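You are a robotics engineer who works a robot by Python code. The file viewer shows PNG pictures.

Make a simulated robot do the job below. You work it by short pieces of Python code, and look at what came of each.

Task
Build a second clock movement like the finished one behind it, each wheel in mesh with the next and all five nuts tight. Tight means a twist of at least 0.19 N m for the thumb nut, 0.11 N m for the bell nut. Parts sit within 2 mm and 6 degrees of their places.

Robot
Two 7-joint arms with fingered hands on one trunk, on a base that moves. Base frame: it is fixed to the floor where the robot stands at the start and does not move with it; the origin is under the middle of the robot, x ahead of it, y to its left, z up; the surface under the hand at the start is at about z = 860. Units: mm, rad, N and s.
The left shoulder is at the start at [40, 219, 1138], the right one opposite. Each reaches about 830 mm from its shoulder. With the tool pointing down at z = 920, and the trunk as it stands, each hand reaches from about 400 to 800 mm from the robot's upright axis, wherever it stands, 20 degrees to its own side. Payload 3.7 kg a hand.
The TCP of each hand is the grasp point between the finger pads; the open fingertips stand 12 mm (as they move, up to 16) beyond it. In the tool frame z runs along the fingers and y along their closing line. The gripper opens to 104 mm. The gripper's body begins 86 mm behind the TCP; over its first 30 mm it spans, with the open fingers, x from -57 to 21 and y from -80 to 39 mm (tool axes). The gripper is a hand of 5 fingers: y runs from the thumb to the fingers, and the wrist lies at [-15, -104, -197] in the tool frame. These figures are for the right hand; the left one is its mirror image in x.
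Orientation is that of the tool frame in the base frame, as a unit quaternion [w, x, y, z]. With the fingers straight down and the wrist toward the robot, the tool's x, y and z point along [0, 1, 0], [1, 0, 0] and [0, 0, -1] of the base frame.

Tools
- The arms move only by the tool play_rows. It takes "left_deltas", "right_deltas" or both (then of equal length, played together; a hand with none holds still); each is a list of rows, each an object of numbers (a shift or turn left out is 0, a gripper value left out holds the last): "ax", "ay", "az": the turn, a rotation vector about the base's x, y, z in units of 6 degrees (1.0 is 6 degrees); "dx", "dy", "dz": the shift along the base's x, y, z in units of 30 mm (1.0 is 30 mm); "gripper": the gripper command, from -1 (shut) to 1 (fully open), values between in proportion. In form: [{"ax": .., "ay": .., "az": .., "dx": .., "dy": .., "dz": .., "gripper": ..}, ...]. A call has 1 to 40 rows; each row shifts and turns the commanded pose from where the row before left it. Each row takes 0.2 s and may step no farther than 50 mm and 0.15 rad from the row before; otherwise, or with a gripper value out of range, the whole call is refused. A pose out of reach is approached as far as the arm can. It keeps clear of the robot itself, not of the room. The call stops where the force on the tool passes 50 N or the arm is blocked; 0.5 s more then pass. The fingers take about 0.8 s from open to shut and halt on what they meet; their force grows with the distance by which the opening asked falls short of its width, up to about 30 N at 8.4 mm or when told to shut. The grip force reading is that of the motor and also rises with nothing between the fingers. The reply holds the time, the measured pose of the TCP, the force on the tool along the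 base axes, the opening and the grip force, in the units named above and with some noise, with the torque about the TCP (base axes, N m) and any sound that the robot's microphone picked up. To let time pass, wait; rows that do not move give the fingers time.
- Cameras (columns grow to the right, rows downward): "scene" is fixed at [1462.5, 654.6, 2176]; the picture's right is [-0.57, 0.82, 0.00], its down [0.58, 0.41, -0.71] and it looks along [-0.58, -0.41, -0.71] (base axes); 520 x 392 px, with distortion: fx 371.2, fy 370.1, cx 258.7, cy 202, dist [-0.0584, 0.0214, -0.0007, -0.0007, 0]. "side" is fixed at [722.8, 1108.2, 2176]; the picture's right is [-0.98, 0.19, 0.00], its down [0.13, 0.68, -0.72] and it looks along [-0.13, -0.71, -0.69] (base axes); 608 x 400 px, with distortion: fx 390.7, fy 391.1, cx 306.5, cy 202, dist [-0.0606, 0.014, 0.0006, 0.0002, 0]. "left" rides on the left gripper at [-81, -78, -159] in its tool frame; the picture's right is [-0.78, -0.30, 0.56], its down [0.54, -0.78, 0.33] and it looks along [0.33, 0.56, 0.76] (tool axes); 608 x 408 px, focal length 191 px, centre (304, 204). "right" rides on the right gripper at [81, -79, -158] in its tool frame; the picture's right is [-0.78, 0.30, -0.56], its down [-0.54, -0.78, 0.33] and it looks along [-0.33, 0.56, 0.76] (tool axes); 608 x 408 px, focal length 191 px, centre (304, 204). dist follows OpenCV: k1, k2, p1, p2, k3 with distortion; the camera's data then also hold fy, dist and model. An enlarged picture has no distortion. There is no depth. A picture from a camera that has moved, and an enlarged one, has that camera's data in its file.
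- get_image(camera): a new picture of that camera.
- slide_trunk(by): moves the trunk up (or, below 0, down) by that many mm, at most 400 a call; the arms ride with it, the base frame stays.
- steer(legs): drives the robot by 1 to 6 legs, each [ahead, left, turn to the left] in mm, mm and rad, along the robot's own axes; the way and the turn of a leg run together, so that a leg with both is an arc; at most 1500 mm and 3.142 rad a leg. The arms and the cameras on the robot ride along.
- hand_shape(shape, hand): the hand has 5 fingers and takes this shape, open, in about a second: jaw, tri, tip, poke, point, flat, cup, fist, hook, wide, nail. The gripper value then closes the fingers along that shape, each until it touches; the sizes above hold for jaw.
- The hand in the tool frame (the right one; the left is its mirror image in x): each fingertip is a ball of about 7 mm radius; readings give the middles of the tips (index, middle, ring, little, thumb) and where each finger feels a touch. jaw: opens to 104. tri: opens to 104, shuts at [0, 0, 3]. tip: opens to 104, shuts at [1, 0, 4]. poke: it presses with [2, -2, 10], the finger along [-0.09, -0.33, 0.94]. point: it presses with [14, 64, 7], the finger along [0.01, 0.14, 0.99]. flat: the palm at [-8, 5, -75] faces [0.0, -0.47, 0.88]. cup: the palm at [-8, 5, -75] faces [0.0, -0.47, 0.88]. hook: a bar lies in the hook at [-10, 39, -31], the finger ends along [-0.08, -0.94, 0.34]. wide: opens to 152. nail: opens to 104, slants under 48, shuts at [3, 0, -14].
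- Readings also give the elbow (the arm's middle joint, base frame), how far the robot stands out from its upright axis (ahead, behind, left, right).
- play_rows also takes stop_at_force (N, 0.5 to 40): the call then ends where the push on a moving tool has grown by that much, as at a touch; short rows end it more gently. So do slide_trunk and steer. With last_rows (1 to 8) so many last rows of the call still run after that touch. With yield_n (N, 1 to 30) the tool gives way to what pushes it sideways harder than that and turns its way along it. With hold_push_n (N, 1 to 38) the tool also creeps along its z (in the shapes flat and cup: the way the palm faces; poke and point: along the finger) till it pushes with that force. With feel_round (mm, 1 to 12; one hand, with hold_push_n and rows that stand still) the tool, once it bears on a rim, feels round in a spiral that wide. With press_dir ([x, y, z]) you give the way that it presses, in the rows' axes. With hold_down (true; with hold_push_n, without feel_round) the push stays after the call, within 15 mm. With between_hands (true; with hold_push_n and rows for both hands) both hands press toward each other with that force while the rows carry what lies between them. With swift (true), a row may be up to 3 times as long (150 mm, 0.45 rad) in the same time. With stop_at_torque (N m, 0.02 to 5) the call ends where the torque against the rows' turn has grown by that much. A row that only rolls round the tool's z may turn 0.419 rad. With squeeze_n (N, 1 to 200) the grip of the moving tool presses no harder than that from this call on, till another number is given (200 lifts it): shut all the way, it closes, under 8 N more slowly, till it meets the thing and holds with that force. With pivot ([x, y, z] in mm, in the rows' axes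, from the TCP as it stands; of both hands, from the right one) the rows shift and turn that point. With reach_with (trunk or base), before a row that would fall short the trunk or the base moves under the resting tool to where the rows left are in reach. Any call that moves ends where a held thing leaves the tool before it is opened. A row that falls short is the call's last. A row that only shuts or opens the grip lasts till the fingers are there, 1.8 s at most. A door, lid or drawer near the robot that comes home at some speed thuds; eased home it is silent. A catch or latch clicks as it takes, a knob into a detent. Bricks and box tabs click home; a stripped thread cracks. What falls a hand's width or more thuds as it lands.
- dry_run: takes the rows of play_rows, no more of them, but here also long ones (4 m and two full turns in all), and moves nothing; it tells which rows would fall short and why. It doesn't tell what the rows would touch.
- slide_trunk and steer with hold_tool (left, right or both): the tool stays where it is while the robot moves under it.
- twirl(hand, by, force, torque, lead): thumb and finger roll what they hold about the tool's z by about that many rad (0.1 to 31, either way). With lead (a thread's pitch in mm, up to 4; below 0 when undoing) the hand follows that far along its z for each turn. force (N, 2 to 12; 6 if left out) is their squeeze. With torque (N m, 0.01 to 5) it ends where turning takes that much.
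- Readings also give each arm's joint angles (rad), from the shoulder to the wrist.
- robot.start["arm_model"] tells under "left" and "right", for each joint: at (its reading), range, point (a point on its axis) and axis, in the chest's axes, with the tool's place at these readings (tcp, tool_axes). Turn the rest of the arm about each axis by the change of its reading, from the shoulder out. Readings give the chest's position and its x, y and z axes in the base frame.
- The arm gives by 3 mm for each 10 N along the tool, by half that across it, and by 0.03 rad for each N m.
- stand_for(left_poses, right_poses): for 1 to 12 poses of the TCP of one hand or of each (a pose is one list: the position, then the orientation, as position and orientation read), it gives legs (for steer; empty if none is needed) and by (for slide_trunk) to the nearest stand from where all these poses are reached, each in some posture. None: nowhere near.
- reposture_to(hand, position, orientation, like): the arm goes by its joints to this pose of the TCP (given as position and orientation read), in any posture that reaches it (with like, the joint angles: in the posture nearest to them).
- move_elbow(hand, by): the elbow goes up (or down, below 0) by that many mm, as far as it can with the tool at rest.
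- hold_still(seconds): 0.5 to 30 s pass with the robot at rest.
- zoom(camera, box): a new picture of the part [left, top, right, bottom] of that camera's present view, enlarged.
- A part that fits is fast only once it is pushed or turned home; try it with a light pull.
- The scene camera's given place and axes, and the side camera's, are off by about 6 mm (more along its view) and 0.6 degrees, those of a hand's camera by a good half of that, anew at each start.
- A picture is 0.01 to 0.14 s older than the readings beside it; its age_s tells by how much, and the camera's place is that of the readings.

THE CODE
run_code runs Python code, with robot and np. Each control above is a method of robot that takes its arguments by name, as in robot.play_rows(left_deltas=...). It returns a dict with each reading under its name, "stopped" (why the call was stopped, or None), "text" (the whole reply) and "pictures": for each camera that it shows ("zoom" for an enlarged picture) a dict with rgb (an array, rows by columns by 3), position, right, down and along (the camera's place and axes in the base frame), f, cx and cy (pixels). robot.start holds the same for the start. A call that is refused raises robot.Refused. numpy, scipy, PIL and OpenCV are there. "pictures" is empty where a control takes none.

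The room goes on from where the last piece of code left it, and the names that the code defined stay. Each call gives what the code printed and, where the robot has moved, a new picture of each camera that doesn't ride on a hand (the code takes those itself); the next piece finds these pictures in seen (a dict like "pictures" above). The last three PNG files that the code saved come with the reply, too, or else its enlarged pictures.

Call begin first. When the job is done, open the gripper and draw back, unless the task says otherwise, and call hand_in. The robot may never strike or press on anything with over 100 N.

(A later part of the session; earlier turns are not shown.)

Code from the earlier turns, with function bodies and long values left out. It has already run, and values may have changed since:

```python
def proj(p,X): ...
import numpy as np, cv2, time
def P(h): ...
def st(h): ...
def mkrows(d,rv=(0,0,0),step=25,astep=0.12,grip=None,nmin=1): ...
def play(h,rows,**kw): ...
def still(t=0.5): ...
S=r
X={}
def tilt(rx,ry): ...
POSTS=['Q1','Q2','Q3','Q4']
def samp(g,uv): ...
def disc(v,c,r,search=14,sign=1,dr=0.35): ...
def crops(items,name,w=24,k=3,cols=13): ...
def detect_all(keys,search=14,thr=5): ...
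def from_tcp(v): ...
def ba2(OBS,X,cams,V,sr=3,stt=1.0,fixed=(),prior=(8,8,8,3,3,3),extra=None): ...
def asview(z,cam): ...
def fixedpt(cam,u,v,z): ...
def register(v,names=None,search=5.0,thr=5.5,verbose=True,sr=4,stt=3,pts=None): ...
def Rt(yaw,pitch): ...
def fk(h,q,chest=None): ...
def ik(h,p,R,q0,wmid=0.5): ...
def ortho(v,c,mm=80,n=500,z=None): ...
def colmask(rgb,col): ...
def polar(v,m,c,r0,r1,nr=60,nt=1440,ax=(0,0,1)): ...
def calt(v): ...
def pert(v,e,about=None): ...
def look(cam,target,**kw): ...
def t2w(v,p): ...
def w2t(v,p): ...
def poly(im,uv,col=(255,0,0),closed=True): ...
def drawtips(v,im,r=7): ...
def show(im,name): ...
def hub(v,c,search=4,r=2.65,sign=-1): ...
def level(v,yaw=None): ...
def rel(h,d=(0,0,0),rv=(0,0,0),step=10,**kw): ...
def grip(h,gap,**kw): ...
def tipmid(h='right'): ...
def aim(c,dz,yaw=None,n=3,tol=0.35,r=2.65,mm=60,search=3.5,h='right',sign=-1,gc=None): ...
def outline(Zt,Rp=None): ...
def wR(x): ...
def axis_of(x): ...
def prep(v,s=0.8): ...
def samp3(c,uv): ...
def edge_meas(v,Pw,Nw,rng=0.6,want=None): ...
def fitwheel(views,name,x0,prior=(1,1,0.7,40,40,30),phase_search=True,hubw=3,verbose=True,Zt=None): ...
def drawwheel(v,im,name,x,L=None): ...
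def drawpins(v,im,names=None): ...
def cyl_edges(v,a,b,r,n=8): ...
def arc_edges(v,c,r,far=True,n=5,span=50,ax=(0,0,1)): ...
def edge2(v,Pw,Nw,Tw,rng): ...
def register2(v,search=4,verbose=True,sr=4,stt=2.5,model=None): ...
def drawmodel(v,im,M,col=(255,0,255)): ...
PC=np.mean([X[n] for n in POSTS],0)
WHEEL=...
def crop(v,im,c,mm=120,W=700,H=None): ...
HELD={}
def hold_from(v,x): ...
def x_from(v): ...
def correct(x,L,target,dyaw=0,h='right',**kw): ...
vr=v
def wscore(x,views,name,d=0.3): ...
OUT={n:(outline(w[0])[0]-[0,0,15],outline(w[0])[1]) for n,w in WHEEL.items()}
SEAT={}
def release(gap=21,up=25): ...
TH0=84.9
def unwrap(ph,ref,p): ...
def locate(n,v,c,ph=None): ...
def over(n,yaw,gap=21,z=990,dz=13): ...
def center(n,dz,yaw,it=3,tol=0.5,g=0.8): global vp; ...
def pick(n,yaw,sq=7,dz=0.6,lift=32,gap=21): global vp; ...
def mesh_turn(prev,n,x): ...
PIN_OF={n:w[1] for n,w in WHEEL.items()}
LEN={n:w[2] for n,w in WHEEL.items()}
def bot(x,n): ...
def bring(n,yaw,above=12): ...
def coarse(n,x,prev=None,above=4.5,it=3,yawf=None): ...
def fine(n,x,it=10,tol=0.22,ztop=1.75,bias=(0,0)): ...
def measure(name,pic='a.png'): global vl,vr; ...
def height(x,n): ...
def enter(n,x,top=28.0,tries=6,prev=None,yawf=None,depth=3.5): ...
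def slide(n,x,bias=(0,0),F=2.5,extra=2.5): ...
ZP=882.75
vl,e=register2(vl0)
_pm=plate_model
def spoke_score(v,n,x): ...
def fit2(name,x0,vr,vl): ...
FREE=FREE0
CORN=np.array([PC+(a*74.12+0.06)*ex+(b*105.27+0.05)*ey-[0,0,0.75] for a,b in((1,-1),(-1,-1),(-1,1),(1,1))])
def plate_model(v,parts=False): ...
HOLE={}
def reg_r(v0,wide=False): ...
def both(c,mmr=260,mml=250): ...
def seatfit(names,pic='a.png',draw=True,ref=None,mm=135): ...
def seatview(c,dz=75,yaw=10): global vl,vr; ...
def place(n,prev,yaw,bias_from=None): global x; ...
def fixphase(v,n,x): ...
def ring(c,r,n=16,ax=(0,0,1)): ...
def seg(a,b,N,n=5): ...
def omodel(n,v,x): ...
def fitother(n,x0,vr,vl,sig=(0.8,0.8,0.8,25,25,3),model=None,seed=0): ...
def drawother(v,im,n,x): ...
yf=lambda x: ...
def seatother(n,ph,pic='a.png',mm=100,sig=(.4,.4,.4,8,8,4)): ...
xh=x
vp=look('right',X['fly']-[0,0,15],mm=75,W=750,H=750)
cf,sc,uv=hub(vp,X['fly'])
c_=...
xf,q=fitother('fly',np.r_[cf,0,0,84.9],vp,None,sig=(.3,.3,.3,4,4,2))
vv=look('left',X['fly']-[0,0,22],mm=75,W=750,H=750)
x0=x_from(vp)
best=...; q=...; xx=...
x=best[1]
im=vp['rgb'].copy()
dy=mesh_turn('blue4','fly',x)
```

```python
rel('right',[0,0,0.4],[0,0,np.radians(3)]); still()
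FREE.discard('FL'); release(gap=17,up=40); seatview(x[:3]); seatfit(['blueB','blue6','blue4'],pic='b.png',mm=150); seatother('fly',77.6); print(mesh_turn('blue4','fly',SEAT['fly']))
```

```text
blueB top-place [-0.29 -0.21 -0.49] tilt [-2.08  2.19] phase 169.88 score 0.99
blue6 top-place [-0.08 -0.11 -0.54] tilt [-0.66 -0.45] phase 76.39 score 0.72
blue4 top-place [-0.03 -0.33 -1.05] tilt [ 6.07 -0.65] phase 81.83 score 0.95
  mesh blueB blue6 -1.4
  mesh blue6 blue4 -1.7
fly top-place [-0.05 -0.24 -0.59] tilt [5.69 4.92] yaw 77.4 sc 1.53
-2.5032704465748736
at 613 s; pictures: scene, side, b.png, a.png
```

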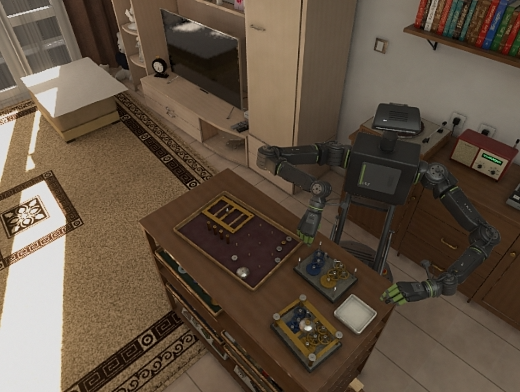

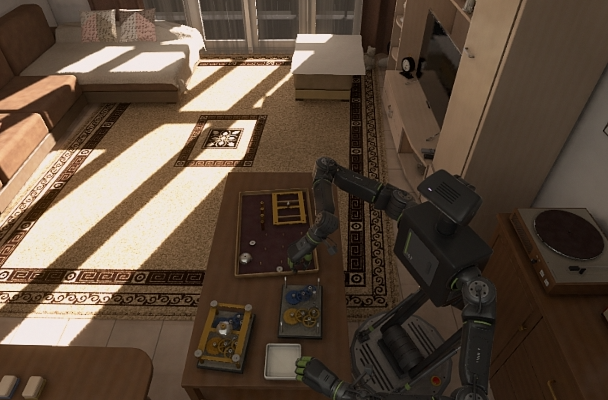

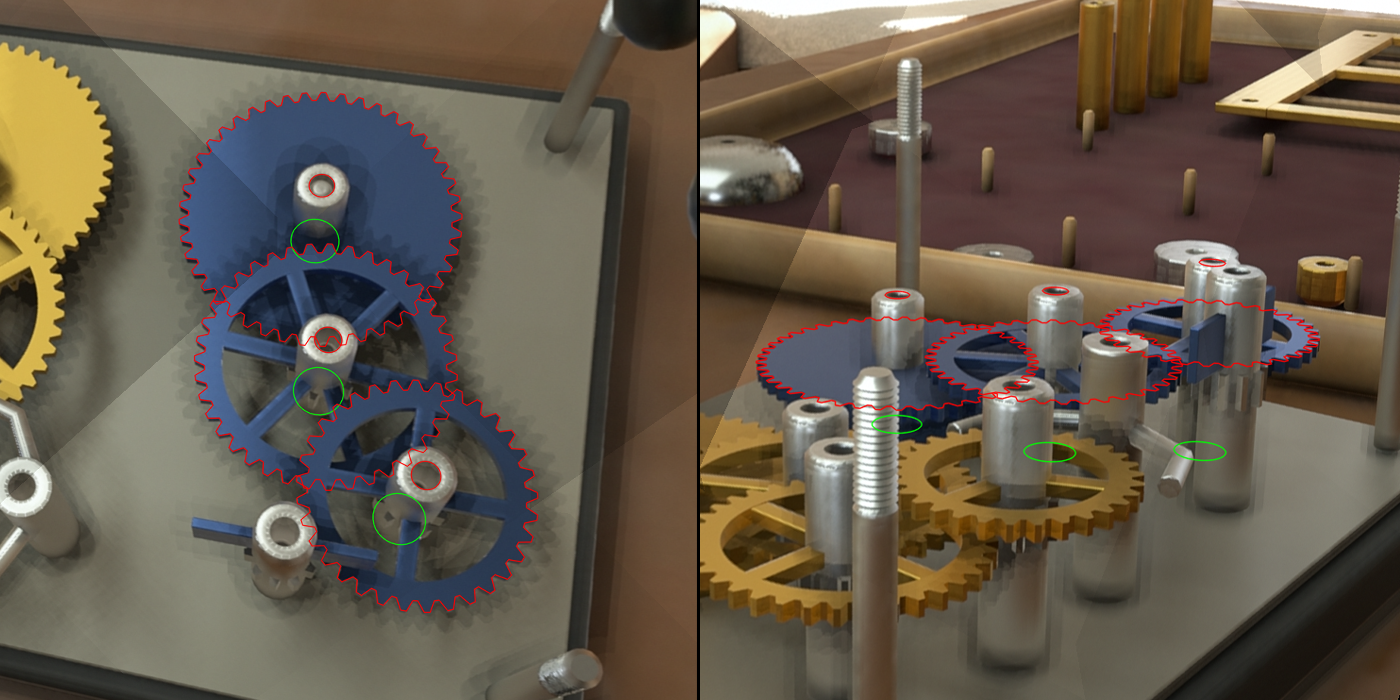

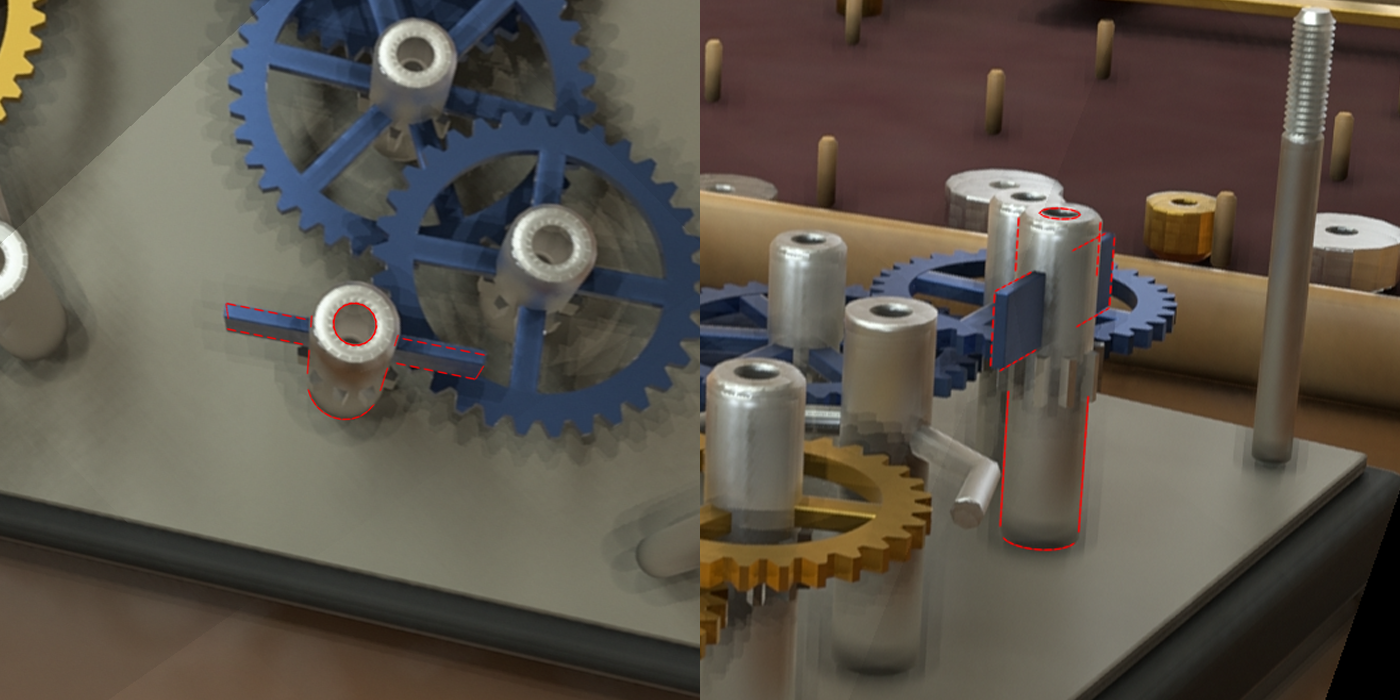

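```python
for n in ('blue4','blue6','blueB','fly'): SEAT[n][2]=ZP+LEN[n]-0.2; SEAT[n][3:5]=0
for i in range(1,5): LEN['pil%d'%i]=52.5
over('pil1',-8,gap=25,dz=25); vp=look('right',X['pil1']-[0,0,22],mm=75,W=750,H=750); cp,sc,uv=hub(vp,X['pil1'],3,3.4); print(cp,sc); c_=prep(vp)
def gsc(Pw,Tw,v=None):
    v=v or vp;a=proj(v,Pw); t=proj(v,Pw+Tw*.1)-a; t/=np.linalg.norm(t,axis=1)[:,None]; nn=np.stack([-t[:,1],t[:,0]],1)
    return np.linalg.norm(samp3(prep(v),a+1.2*nn)-samp3(prep(v),a-1.2*nn),axis=1).mean()
print('ring',[(round(r,1),int(gsc(*ring(cp,r,40)[::2]))) for r in np.arange(2.8,7.8,0.2)])
print('side',[(round(r,1),int(gsc(*cyl_edges(vp,cp-[0,0,10],cp-[0,0,45],r,20)[::2]))) for r in np.arange(6,8,0.2)])
print('len',[(round(L,1),int(gsc(*arc_edges(vp,cp-[0,0,L],7,False,15,50)[::2]))) for L in np.arange(49,56,0.5)])
vv=look('left',X['pil1']-[0,0,22],mm=75,W=750,H=750); show(np.hstack([vp['rgb'],vv['rgb']]),'a.png')
```

```text
[698.77 -83.05 917.51] 9.278257369995117
ring [(np.float64(2.8), 10), (np.float64(3.0), 32), (np.float64(3.2), 78), (np.float64(3.4), 57), (np.float64(3.6), 16), (np.float64(3.8), 7), (np.float64(4.0), 10), (np.float64(4.2), 8), (np.float64(4.4), 2), (np.float64(4.6), 1), (np.float64(4.8), 1), (np.float64(5.0), 1), (np.float64(5.2), 1), (np.float64(5.4), 1), (np.float64(5.6), 1), (np.float64(5.8), 1), (np.float64(6.0), 7), (np.float64(6.2), 14), (np.float64(6.4), 8), (np.float64(6.6), 11), (np.float64(6.8), 29), (np.float64(7.0), 57), (np.float64(7.2), 39), (np.float64(7.4), 14), (np.float64(7.6), 6)]
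side [(np.float64(6.0), 3), (np.float64(6.2), 4), (np.float64(6.4), 5), (np.float64(6.6), 9), (np.float64(6.8), 13), (np.float64(7.0), 11), (np.float64(7.2), 5), (np.float64(7.4), 1), (np.float64(7.6), 1), (np.float64(7.8), 1)]
len [(np.float64(49.0), 4), (np.float64(49.5), 5), (np.float64(50.0), 8), (np.float64(50.5), 22), (np.float64(51.0), 33), (np.float64(51.5), 26), (np.float64(52.0), 11), (np.float64(52.5), 3), (np.float64(53.0), 1), (np.float64(53.5), 2), (np.float64(54.0), 2), (np.float64(54.5), 2), (np.float64(55.0), 2), (np.float64(55.5), 2)]
at 618 s; pictures: scene, side, a.png
```

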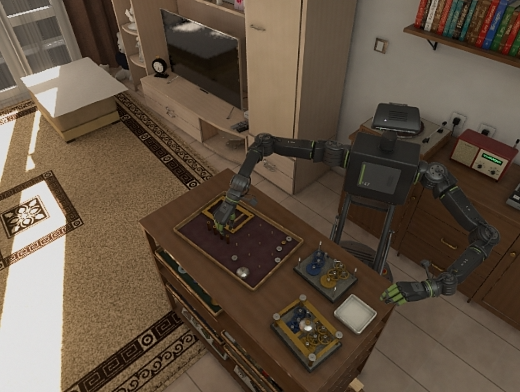

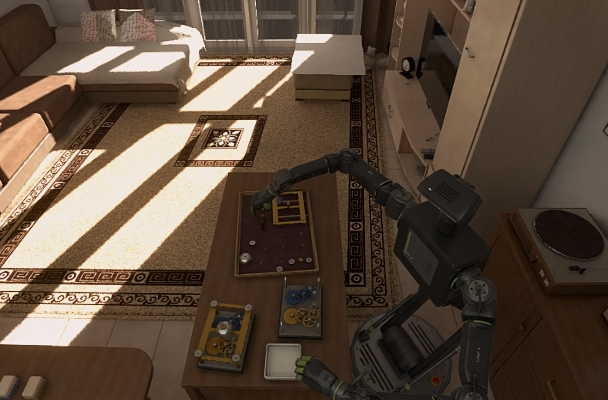

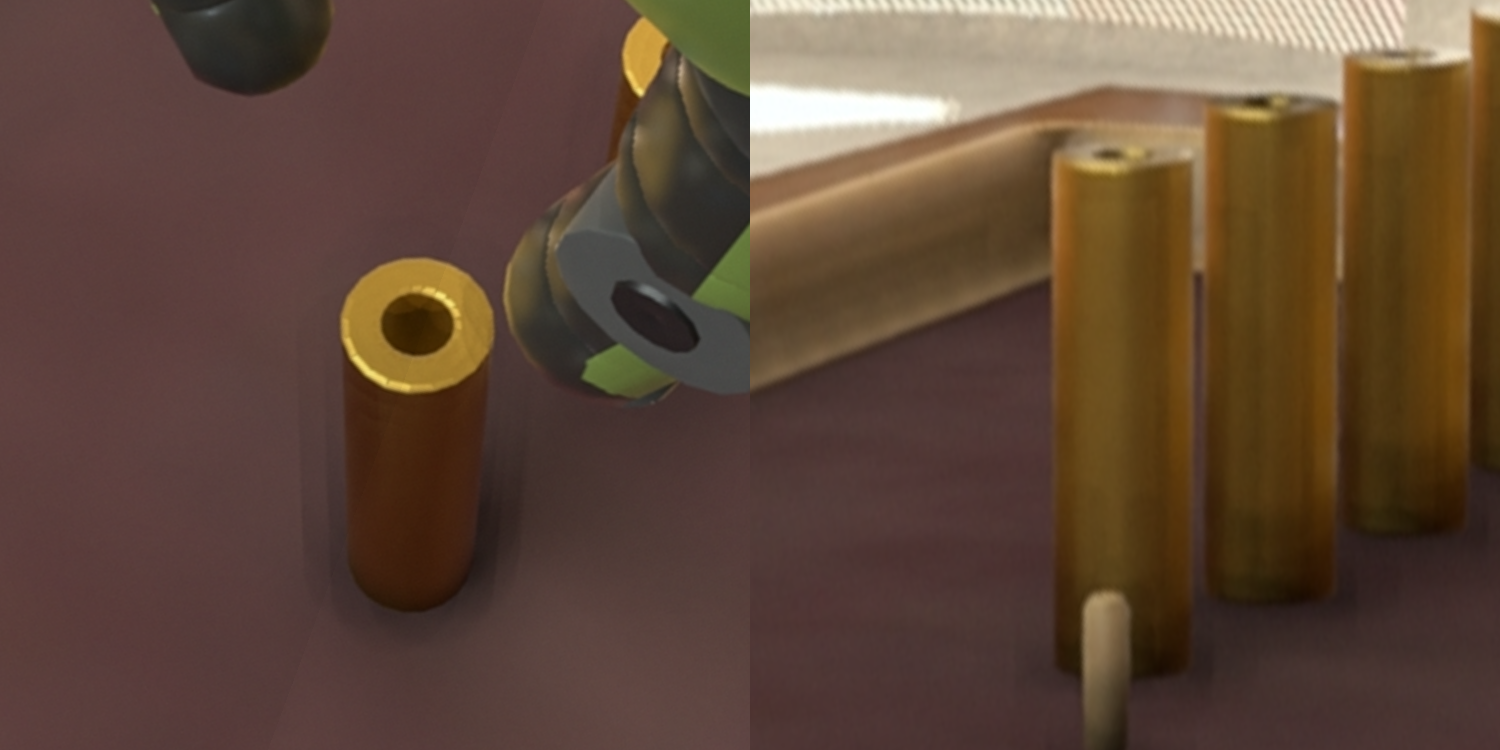

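```python
PRI=3.25;PRO=6.95
lib24=r'''
for i in range(1,5): LEN['pil%d'%i]=52.0;HOLE['pil%d'%i]=3.25
def locate(n,v,c,ph=None):
    cc,sc,uv=hub(v,c,3.0,HOLE.get(n,2.65))
    if n not in WHEEL: return np.r_[cc,0,0,0 if ph is None else ph],sc
    Zt=WHEEL[n][0];x=fitwheel([v],n,np.r_[cc if sc>4 else c,0,0,0],prior=(1,1,.7,12,12,30),verbose=False)
    x[5]=unwrap(x[5],TH0+0.34*360/Zt if ph is None else ph,360/Zt);return x,wscore(x,[v],n)*10
def reg_e(cam):
    if cam=='right':
        v0=look('right',[600,360,905],mm=300,W=1600,H=1500,maxt=20);v,e=register2(v0,verbose=False,sr=3,stt=1.5,search=3.5)
    else:
        v0=look('left',[605,360,920],mm=290,W=1600,H=1000);v,e=register2(v0,verbose=False)
    if np.abs(e).max()>7: print('  large reg',cam,e)
    return v,e
def both2(c,mm=120):
    global REGV
    o=[];REGV=[]
    for cam in('right','left'):
        v,e=reg_e(cam);REGV.append(v);w=look(cam,c,mm=mm,W=900,H=900);o.append(pert(w,e,w['tcp']))
    return o
def measure(name,pic='a.png',sig=None):
    global vr,vl
    pin=X[PIN_OF[name]];vr,vl=both2(P('right')-[0,0,LEN[name]*0.55+3]);x0=x_from(vr)
    x,q=fitother(name,x0,vr,vl,**({'sig':sig} if sig else {}));hold_from(vr,x)
    b=bot(x,name);print('  bottom-pin',b[:2],'top-pin',x[:2]-pin[:2],'tilt',x[3:5],'height %.1f'%(b[2]+pin[2]-ZP),'sc %.2f'%q,'in tool',HELD['c'],'F',S.get('right_mean force'))
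    ims=[]
    for w in(vr,vl):
        im=w['rgb'].copy();drawother(w,im,name,x);drawpins(w,im,[PIN_OF[name]] if PIN_OF[name] in POSTS else ['Q1']);ims.append(cv2.resize(im,(700,700),interpolation=cv2.INTER_AREA))
    show(np.hstack(ims),pic)
    return x
def pickpil(n,yaw,sq=9):
    global vp
    if not over(n,yaw,25): return None
    if center(n,12,yaw,1,0.8) is None: return None
    x=center(n,-2.5,yaw,3,0.6)
    if x is None: return None
    im=vp['rgb'].copy();drawtips(vp,im);hold_from(vp,x)
    grip('right',0,squeeze_n=sq);still(1.0);print('  touch',S.get('right_touch'))
    play('right',mkrows([0,0,6],step=1.2)+mkrows([0,0,26],step=2.5),stop_at_force=6);still();st('right')
    vp=look('right',P('right')-[0,0,18],mm=90,W=800,H=800);x0=x_from(vp);x0[4]+=15
    x,q=fitother(n,x0,vp,None,sig=(.9,.9,.3,20,20,.1));im2=vp['rgb'].copy();drawother(vp,im2,n,x)
    print('  moved in hand',x-x0,'sc %.2f'%q);hold_from(vp,x);show(np.hstack([im,im2]),'b.png');return x
'''
open('lib24.py','w').write(lib24); exec(lib24)
PIN_OF.update(pil1='Q4',pil2='Q3',pil3='Q2',pil4='Q1')
x=pickpil('pil1',-12)
```

```text
center [699.17 -82.44 917.51   0.     0.     0.  ] sc 8.6 d [-2.05  0.77 -8.59] rv [-2.29 -6.11  2.63]
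  center [698.57 -83.46 917.51   0.     0.     0.  ] sc 8.3 d [-0.73 -1.36 -0.35] rv [-1.22 -5.11  1.28]
  center [698.55 -83.48 917.51   0.     0.     0.  ] sc 8.4 d [ -0.75  -1.37 -14.85] rv [-1.22 -5.11  1.28]
  center [698.68 -82.66 917.51   0.     0.     0.  ] sc 7.7 d [-0.    1.44  0.1 ] rv [-2.91 -4.94  0.73]
  center [698.79 -82.6  917.51   0.     0.     0.  ] sc 7.8 d [0.12 0.26 0.5 ] rv [-1.7  -6.83  1.84]
  touch [[1.6, 4.2, 3.9], None, None, None, [-0.3, -8.7, 2.1]]
right p [699.3 -82.7 947.7] yaw -12.0 zaxis [-0.007, 0.002, -1.0] F [0.23, 0.16, -0.64] T [-0.01, -0.01, 0.0] gap 9.1 gf 9.0 t 632.7
  moved in hand [ -2.07   2.15   1.82 -23.2  -20.4   -0.  ] sc 0.85
at 633 s; pictures: scene, side, b.png
```

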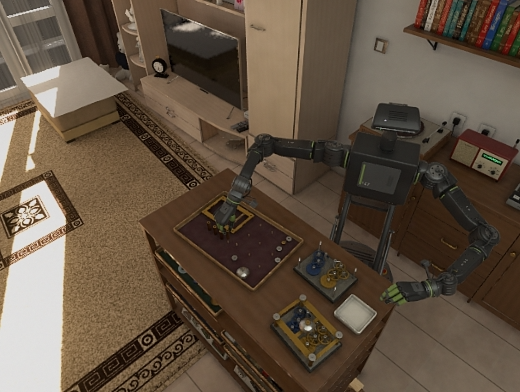

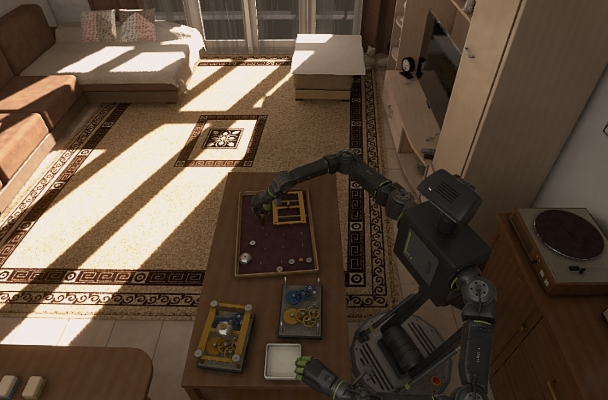

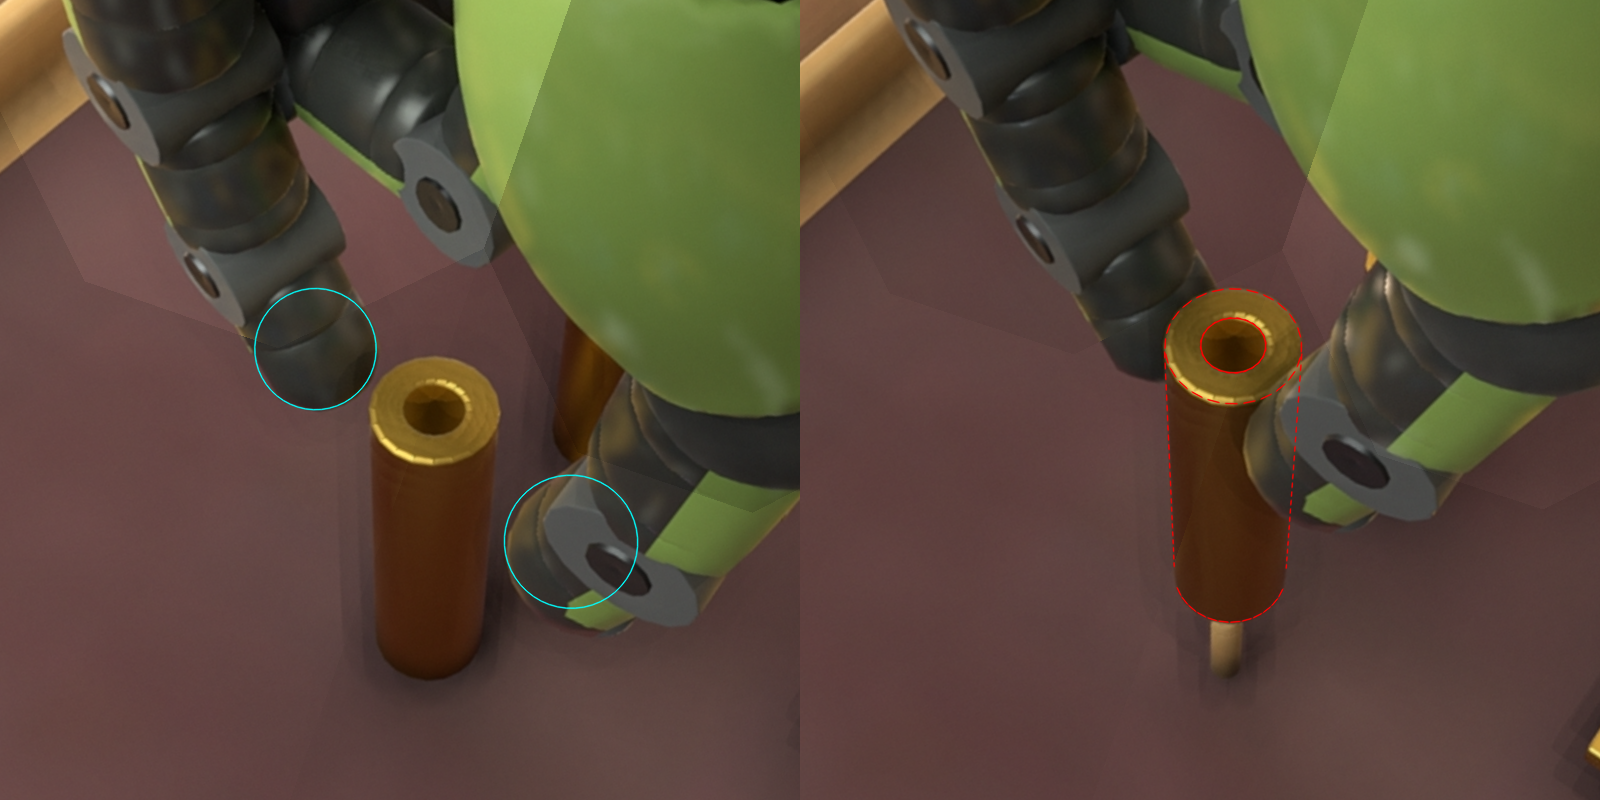

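```python
bring('pil1',40); x=measure('pil1',sig=(1.2,1.2,1.2,25,25,.1))
im=REGV[0]['rgb'].copy(); drawmodel(REGV[0],im,plate_model(REGV[0])); show(cv2.resize(im,None,fx=.7,fy=.7,interpolation=cv2.INTER_AREA),'c.png')
```

```text
bottom-pin [-2.64  0.08] top-pin [-1.96  1.6 ] tilt [-29.18  13.18] height 84.6 sc 1.67 in tool [ 1.22 -1.42 -3.52] F [-0.03, 0.19, -0.58]
at 642 s; pictures: scene, side, a.png, c.png
```

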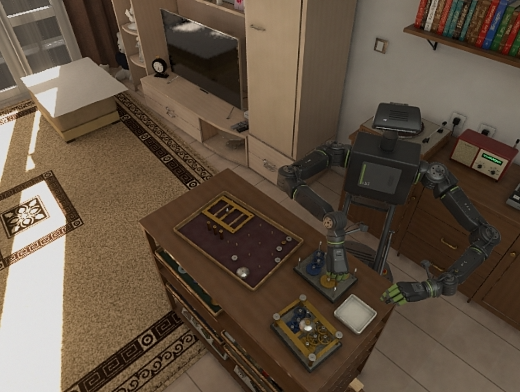

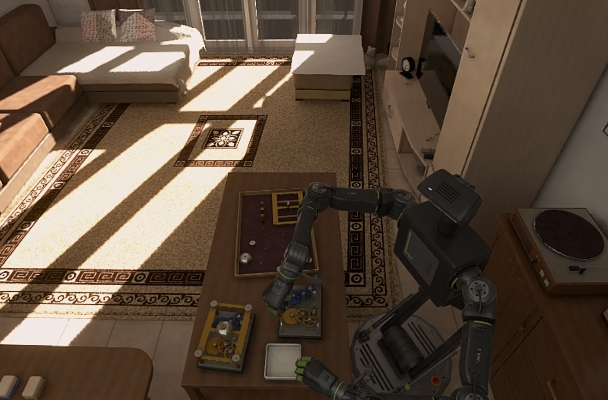

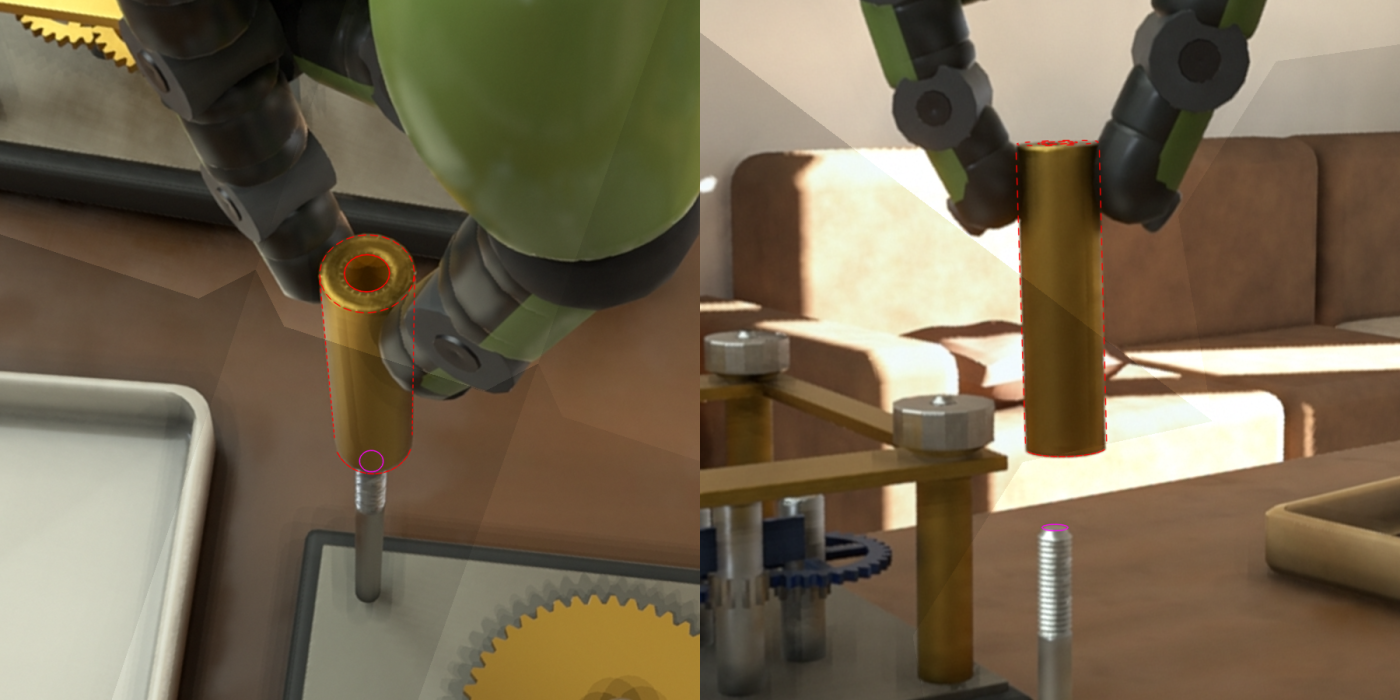

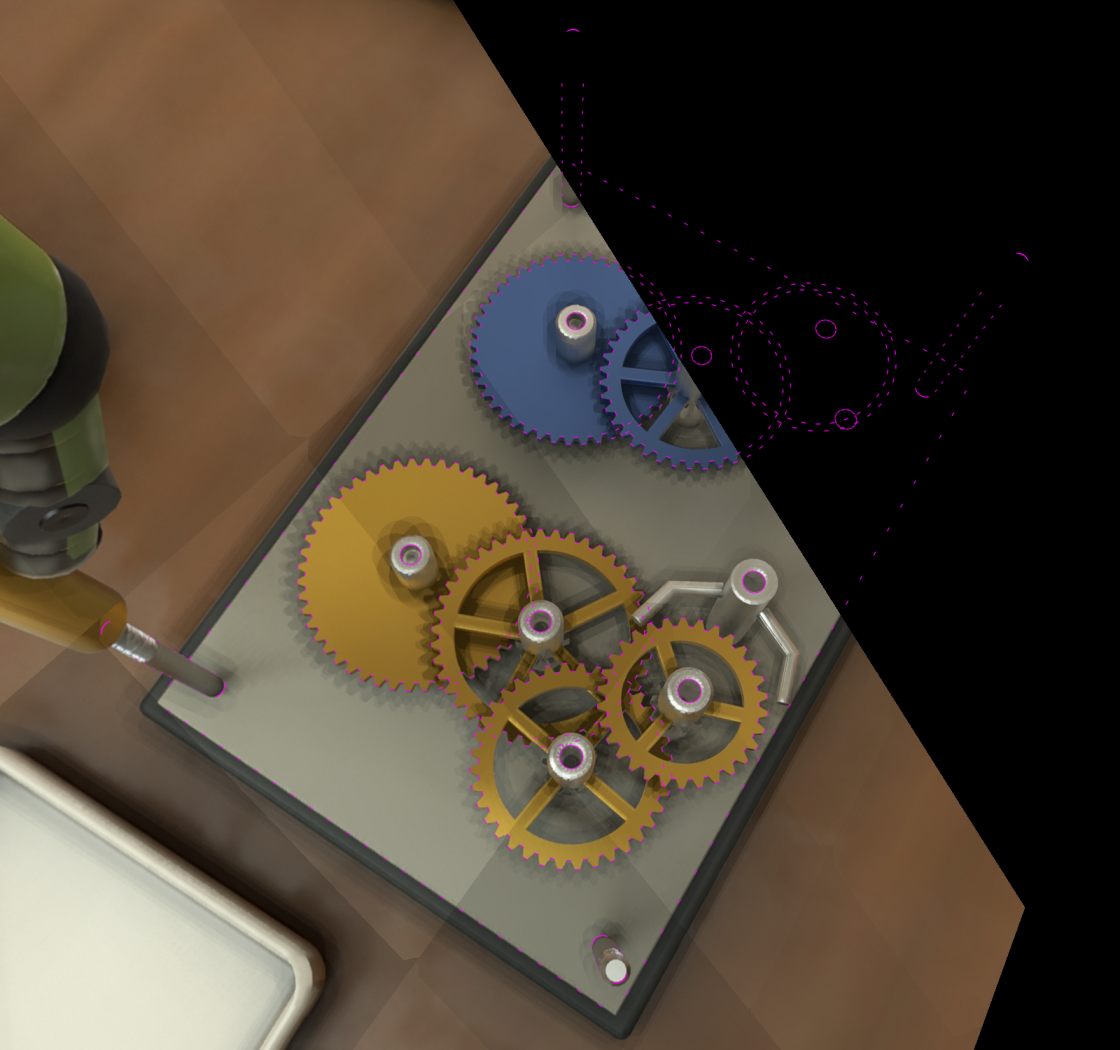

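```python
def slidelong(n,x,F=4,extra=2.5):
    for i in range(4):
        d=X[PIN_OF[n]][:2]-x[:2];hh=height(x,n)
        if hh<0.9 and i: break
        rows=mkrows(np.r_[d*0.7,-min(3,hh)],step=0.8,nmin=2)+(mkrows([0,0,-(hh-9)],step=2.4) if hh>12 else [])+mkrows([0,0,-(6 if hh>12 else max(hh-3,0))-extra],step=1.1)
        r=robot.play_rows(right_deltas=rows,stop_at_force=F);globals()['S']=r
        print(' slide','stopped' if r['stopped'] else 'free',r['right_ft_force']);still();x=measure(n,sig=(1,1,1,25,25,.1))
    return x
x=coarse('pil1',x,above=4)
x,ok=enter('pil1',x,top=70,depth=5.5); print(ok)
if ok: FREE.discard('Q4'); x=slidelong('pil1',x)
```

```text
move [  2.    -1.5  -10.48] [ 29.18 -13.18   0.  ]
  bottom-pin [0.03 0.39] top-pin [0.61 0.42] tilt [-0.66 11.06] height 73.8 sc 1.65 in tool [ 1.76 -1.16 -3.33] F [-0.28, -0.18, -0.48]
  bottom-pin [ 0.07 -0.58] top-pin [ 0.52 -0.57] tilt [-0.2   8.77] height 72.4 sc 1.63 in tool [ 1.73 -1.21 -3.3 ] F [-0.22, 0.15, -0.52]
 try 0 e [ 0.08 -0.3 ] free
  bottom-pin [-0.17 -0.4 ] top-pin [ 0.41 -1.62] tilt [23.38 11.17] height 65.5 sc 1.66 in tool [ 1.18 -1.52 -3.47] F [0.03, 0.21, -0.37]
True
 slide stopped [1.6, 0.4, 1.1]
  bottom-pin [-0.36 -0.08] top-pin [-0.4   0.12] tilt [-3.81 -0.71] height -0.6 sc 1.52 in tool [ 1.28 -1.61 -3.76] F [1.59, 0.05, 1.29]
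at 658 s; pictures: scene, side, a.png
```

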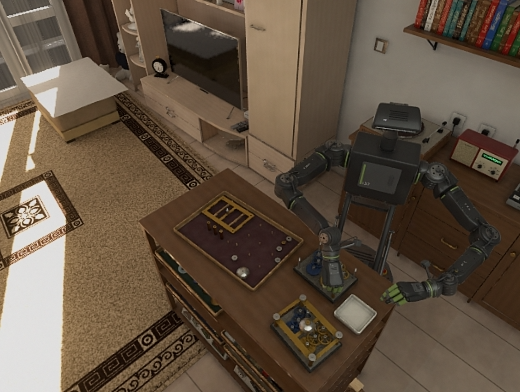

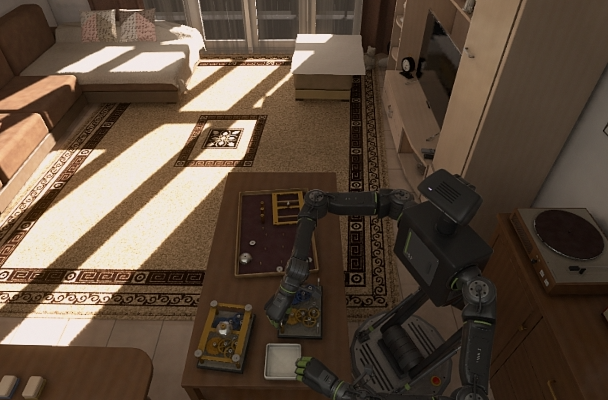

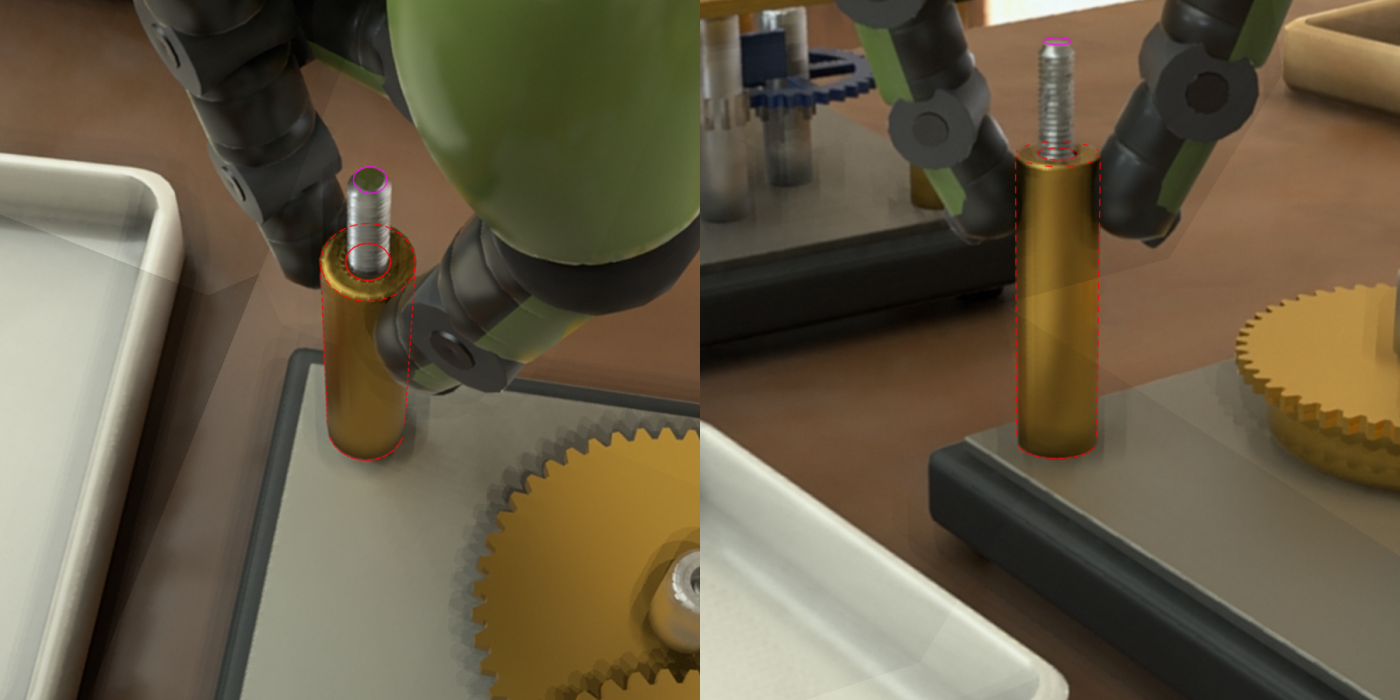

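```python
lib25=r'''
PILON=set();FRAMEON=False;NUTON=set()
def plate_model(v,parts=False):
    Pw,Nw,Tw,lab=_pm(v,True) if FREE else rims_only()
    k=~(np.char.startswith(lab,'rim')&(((v['position']-Pw)*Nw).sum(1)>0.8*(v['position'][2]-ZP)))
    E=[[Pw[k],Nw[k],Tw[k]]]
    for n,x in SEAT.items():
        if n in WHEEL:
            pts,nr=OUT[n];R=wR(x);i=np.arange(len(pts));i=i[(i%6==0)|(i%6==5)] if v['cam']=='right' else i[i%12==0]
            E.append([x[:3]+pts[i]@R.T,nr[i]@R.T,np.cross(nr[i]@R.T,R[:,2])])
        if v['cam']=='right': E.append(ring(x[:3],2.65,12))
        else: E.append(cyl_edges(v,x[:3]-[0,0,2],x[:3]-[0,0,12],5.55,3));E.append(ring(x[:3],2.65,6))
    for n in PILON:
        c=X[n];E.append(cyl_edges(v,[c[0],c[1],ZP+3],[c[0],c[1],ZP+48],6.95,8));E.append(arc_edges(v,[c[0],c[1],ZP-0.3],6.9,False,5,40))
        if n not in NUTON:
            E.append(cyl_edges(v,c-[0,0,3],c-[0,0,13],2.95,6));E.append(arc_edges(v,c,2.2,True,5,30))
        if v['cam']=='right': E.append(ring(c,2.2,12))
    return [np.vstack(z) for z in zip(*E)]
def rims_only():
    E=[]
    for a,b in zip(CORN,np.roll(CORN,1,0)):
        T=(b-a)/np.linalg.norm(b-a);N=np.cross(T,[0,0,1]);N=N*np.sign(N@(a-PC));E.append(seg(a+0.03*(b-a),a+0.97*(b-a),N,24))
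    return [np.vstack(z) for z in zip(*E)]+[np.array(['rim']*96)]
def dopillar(n,ypick,yplace):
    global x
    x=pickpil(n,ypick)
    if x is None or not bring(n,yplace): return False
    x=measure(n,sig=(1.2,1.2,1.2,25,25,.1));x=coarse(n,x,above=4)
    x,ok=enter(n,x,top=70,depth=5.5);print('entered',ok)
    if ok: FREE.discard(PIN_OF[n]);x=slidelong(n,x)
    return ok and height(x,n)<1
'''
open('lib25.py','w').write(lib25); exec(lib25)
release(gap=24,up=45); PILON.add('Q4')
ok=dopillar('pil2',-18,20); print(ok)
```

```text
center [ 694.89 -121.83  917.57    0.      0.      0.  ] sc 8.2 d [ -1.36   2.61 -10.11] rv [-4.98 -6.16  2.38]
  center [ 694.06 -124.2   917.57    0.      0.      0.  ] sc 8.4 d [-0.71 -1.06  0.2 ] rv [ 2.46 -3.42  2.52]
  center [ 694.08 -124.19  917.57    0.      0.      0.  ] sc 8.3 d [ -0.69  -1.04 -14.3 ] rv [ 2.46 -3.42  2.52]
  center [ 694.55 -122.61  917.57    0.      0.      0.  ] sc 7.9 d [-0.24 -0.27  0.93] rv [ 1.89 -2.83  2.27]
  center [ 694.   -124.5   917.57    0.      0.      0.  ] sc 8.0 d [ 0.28 -0.5  -0.8 ] rv [ 1.21 -2.89  3.88]
  touch [[0.2, 7.6, 3.7], None, None, None, [0.6, -6.4, 3.2]]
right p [ 694.9 -121.3  948.5] yaw -18.2 zaxis [-0.004, -0.001, -1.0] F [-0.1, 0.07, -0.56] T [-0.01, 0.0, -0.03] gap 8.6 gf 9.6 t 682.9
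  moved in hand [-0.17  0.62  1.19  1.1   5.43 -0.  ] sc 0.82
  bottom-pin [-1.04 -0.65] top-pin [-0.67 -0.13] tilt [-10.05   7.11] height 84.6 sc 1.65 in tool [ 0.93 -0.81 -3.08] F [0.12, 0.29, -0.18]
  move [  0.69   0.16 -10.65] [10.05 -7.11  0.  ]
  bottom-pin [-0.71 -0.05] top-pin [-0.37 -0.01] tilt [-0.92  6.53] height 74.1 sc 1.64 in tool [ 0.91 -0.76 -3.08] F [0.16, 0.14, -0.52]
  bottom-pin [ 0.1  -0.04] top-pin [0.45 0.02] tilt [-1.1   6.84] height 72.5 sc 1.64 in tool [ 0.95 -0.83 -3.19] F [0.26, 0.1, -0.8]
 try 0 e [ 0.01 -0.01] free
  bottom-pin [ 0.12 -0.42] top-pin [ 0.35 -0.23] tilt [-3.71  4.25] height 64.5 sc 1.67 in tool [ 0.47 -0.91 -3.1 ] F [0.0, 0.35, -0.22]
entered True
 slide stopped [-0.8, -0.1, 1.0]
  bottom-pin [-0.32 -0.01] top-pin [0.76 0.2 ] tilt [-4.15 20.79] height -0.2 sc 1.56 in tool [-0.1   0.21 -2.53] F [-0.34, -0.75, 1.16]
True
at 709 s; pictures: scene, side, b.png, a.png
```

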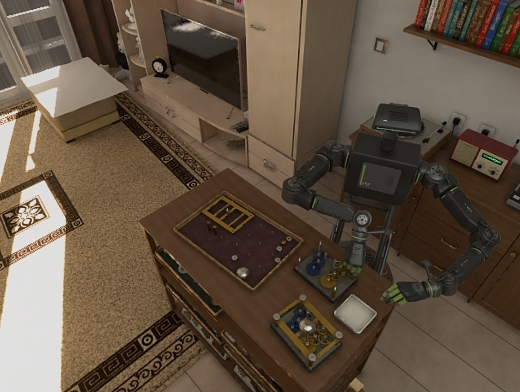

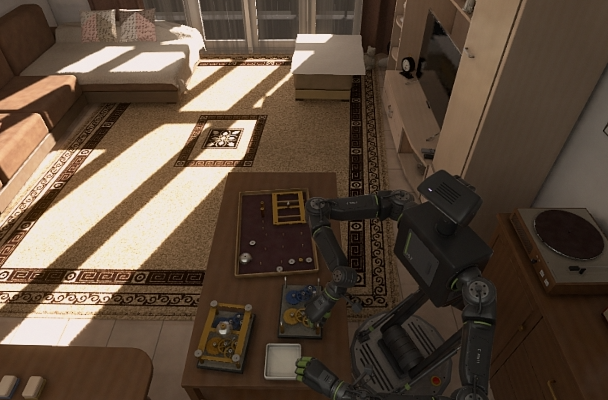

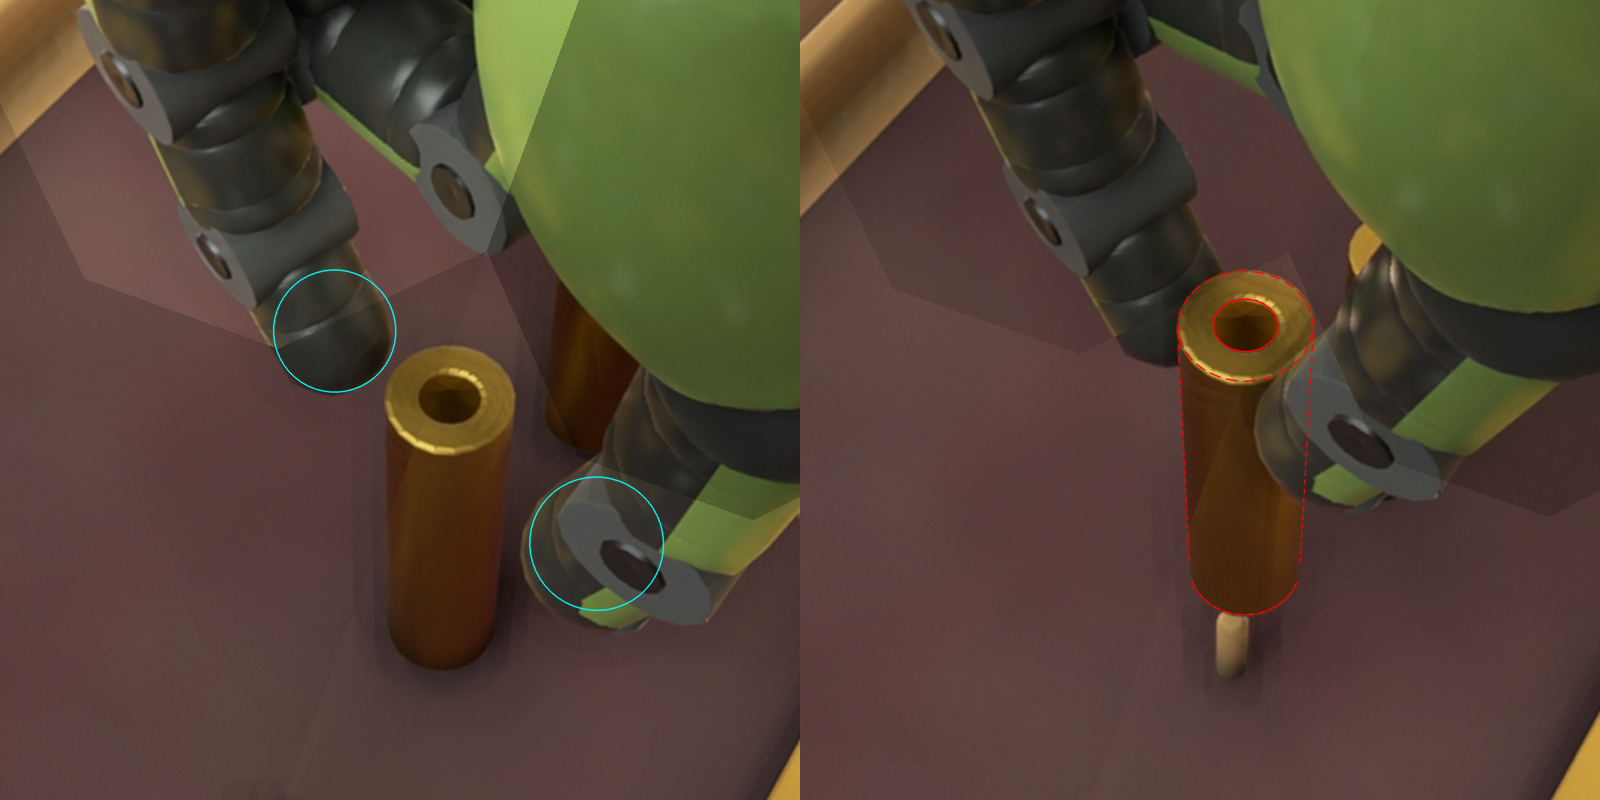

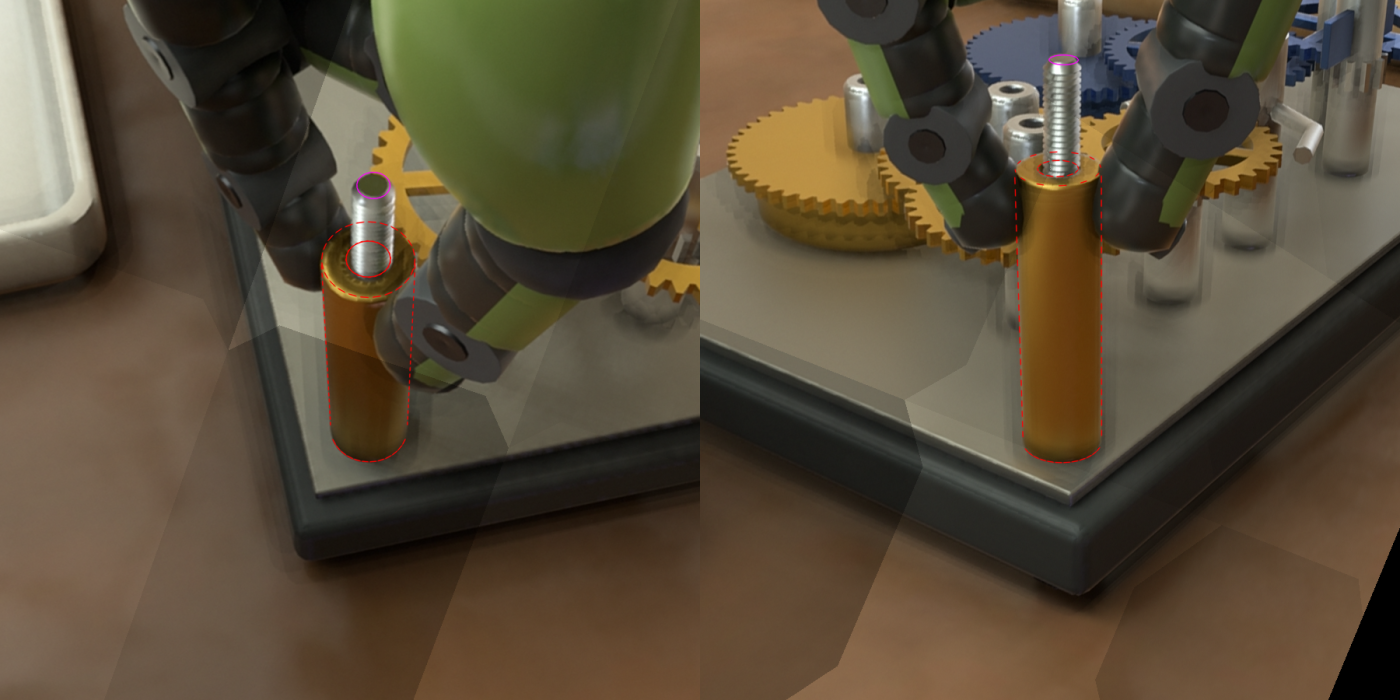

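```python
release(gap=24,up=45); PILON.add('Q3')
ok=dopillar('pil3',-22,-5); print(ok)
```

```text
center [ 689.7  -164.29  917.37    0.      0.      0.  ] sc 8.0 d [ -1.88  -0.09 -10.73] rv [-1.75 -0.17  4.88]
  center [ 691.28 -162.15  917.37    0.      0.      0.  ] sc 7.4 d [-0.45  0.61 -0.19] rv [-0.57  0.65  1.78]
  center [ 691.28 -162.15  917.37    0.      0.      0.  ] sc 7.5 d [ -0.45   0.61 -14.69] rv [-0.57  0.65  1.78]
  center [ 690.25 -164.47  917.37    0.      0.      0.  ] sc 7.0 d [-1.05 -0.95 -0.36] rv [-1.69  0.44  2.71]
  center [ 690.94 -163.05  917.37    0.      0.      0.  ] sc 7.2 d [0.68 0.9  0.31] rv [-2.84 -0.81  3.13]
  center [ 690.62 -163.17  917.37    0.      0.      0.  ] sc 6.9 d [-0.23 -0.09  0.05] rv [-2.11 -1.21  3.48]
  touch [[0.5, 5.5, 3.9], None, None, None, [0.7, -7.5, 3.3]]
right p [ 691.5 -162.4  945.9] yaw -22.2 zaxis [-0.001, 0.002, -1.0] F [-0.13, -0.29, -0.13] T [0.02, -0.01, 0.0] gap 9.7 gf 9.0 t 735.9
  moved in hand [-0.94  0.81  0.31  6.96  6.51  0.  ] sc 0.83
  bottom-pin [-5.79  1.7 ] top-pin [-4.24  1.29] tilt [ 7.82 29.72] height 86.6 sc 1.55 in tool [ 1.95 -2.48 -3.81] F [-0.07, 0.07, -0.86]
  move [  4.35  -1.32 -12.55] [ -7.82 -29.72   0.  ]
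  bottom-pin [ 0.11 -0.48] top-pin [ 0.21 -0.38] tilt [-1.97  1.82] height 74.2 sc 1.60 in tool [ 2.05 -2.19 -3.78] F [-0.02, 0.02, -0.55]
  bottom-pin [1.01 0.16] top-pin [1.16 0.24] tilt [-1.44  2.97] height 71.9 sc 1.62 in tool [ 2.02 -2.17 -3.72] F [0.02, 0.1, -0.22]
 try 0 e [0.49 0.08] free
  bottom-pin [-0.02 -0.43] top-pin [-0.54 -0.74] tilt [  5.92 -10.07] height 64.4 sc 1.62 in tool [ 1.35 -2.16 -3.53] F [0.07, -0.15, -0.65]
entered True
 slide stopped [0.2, -0.8, 1.9]
  bottom-pin [0.31 0.01] top-pin [0.41 0.26] tilt [-4.83  1.95] height 0.1 sc 1.51 in tool [ 1.19 -2.02 -4.42] F [-0.19, -0.14, 1.45]
True
at 761 s; pictures: scene, side, b.png, a.png
```

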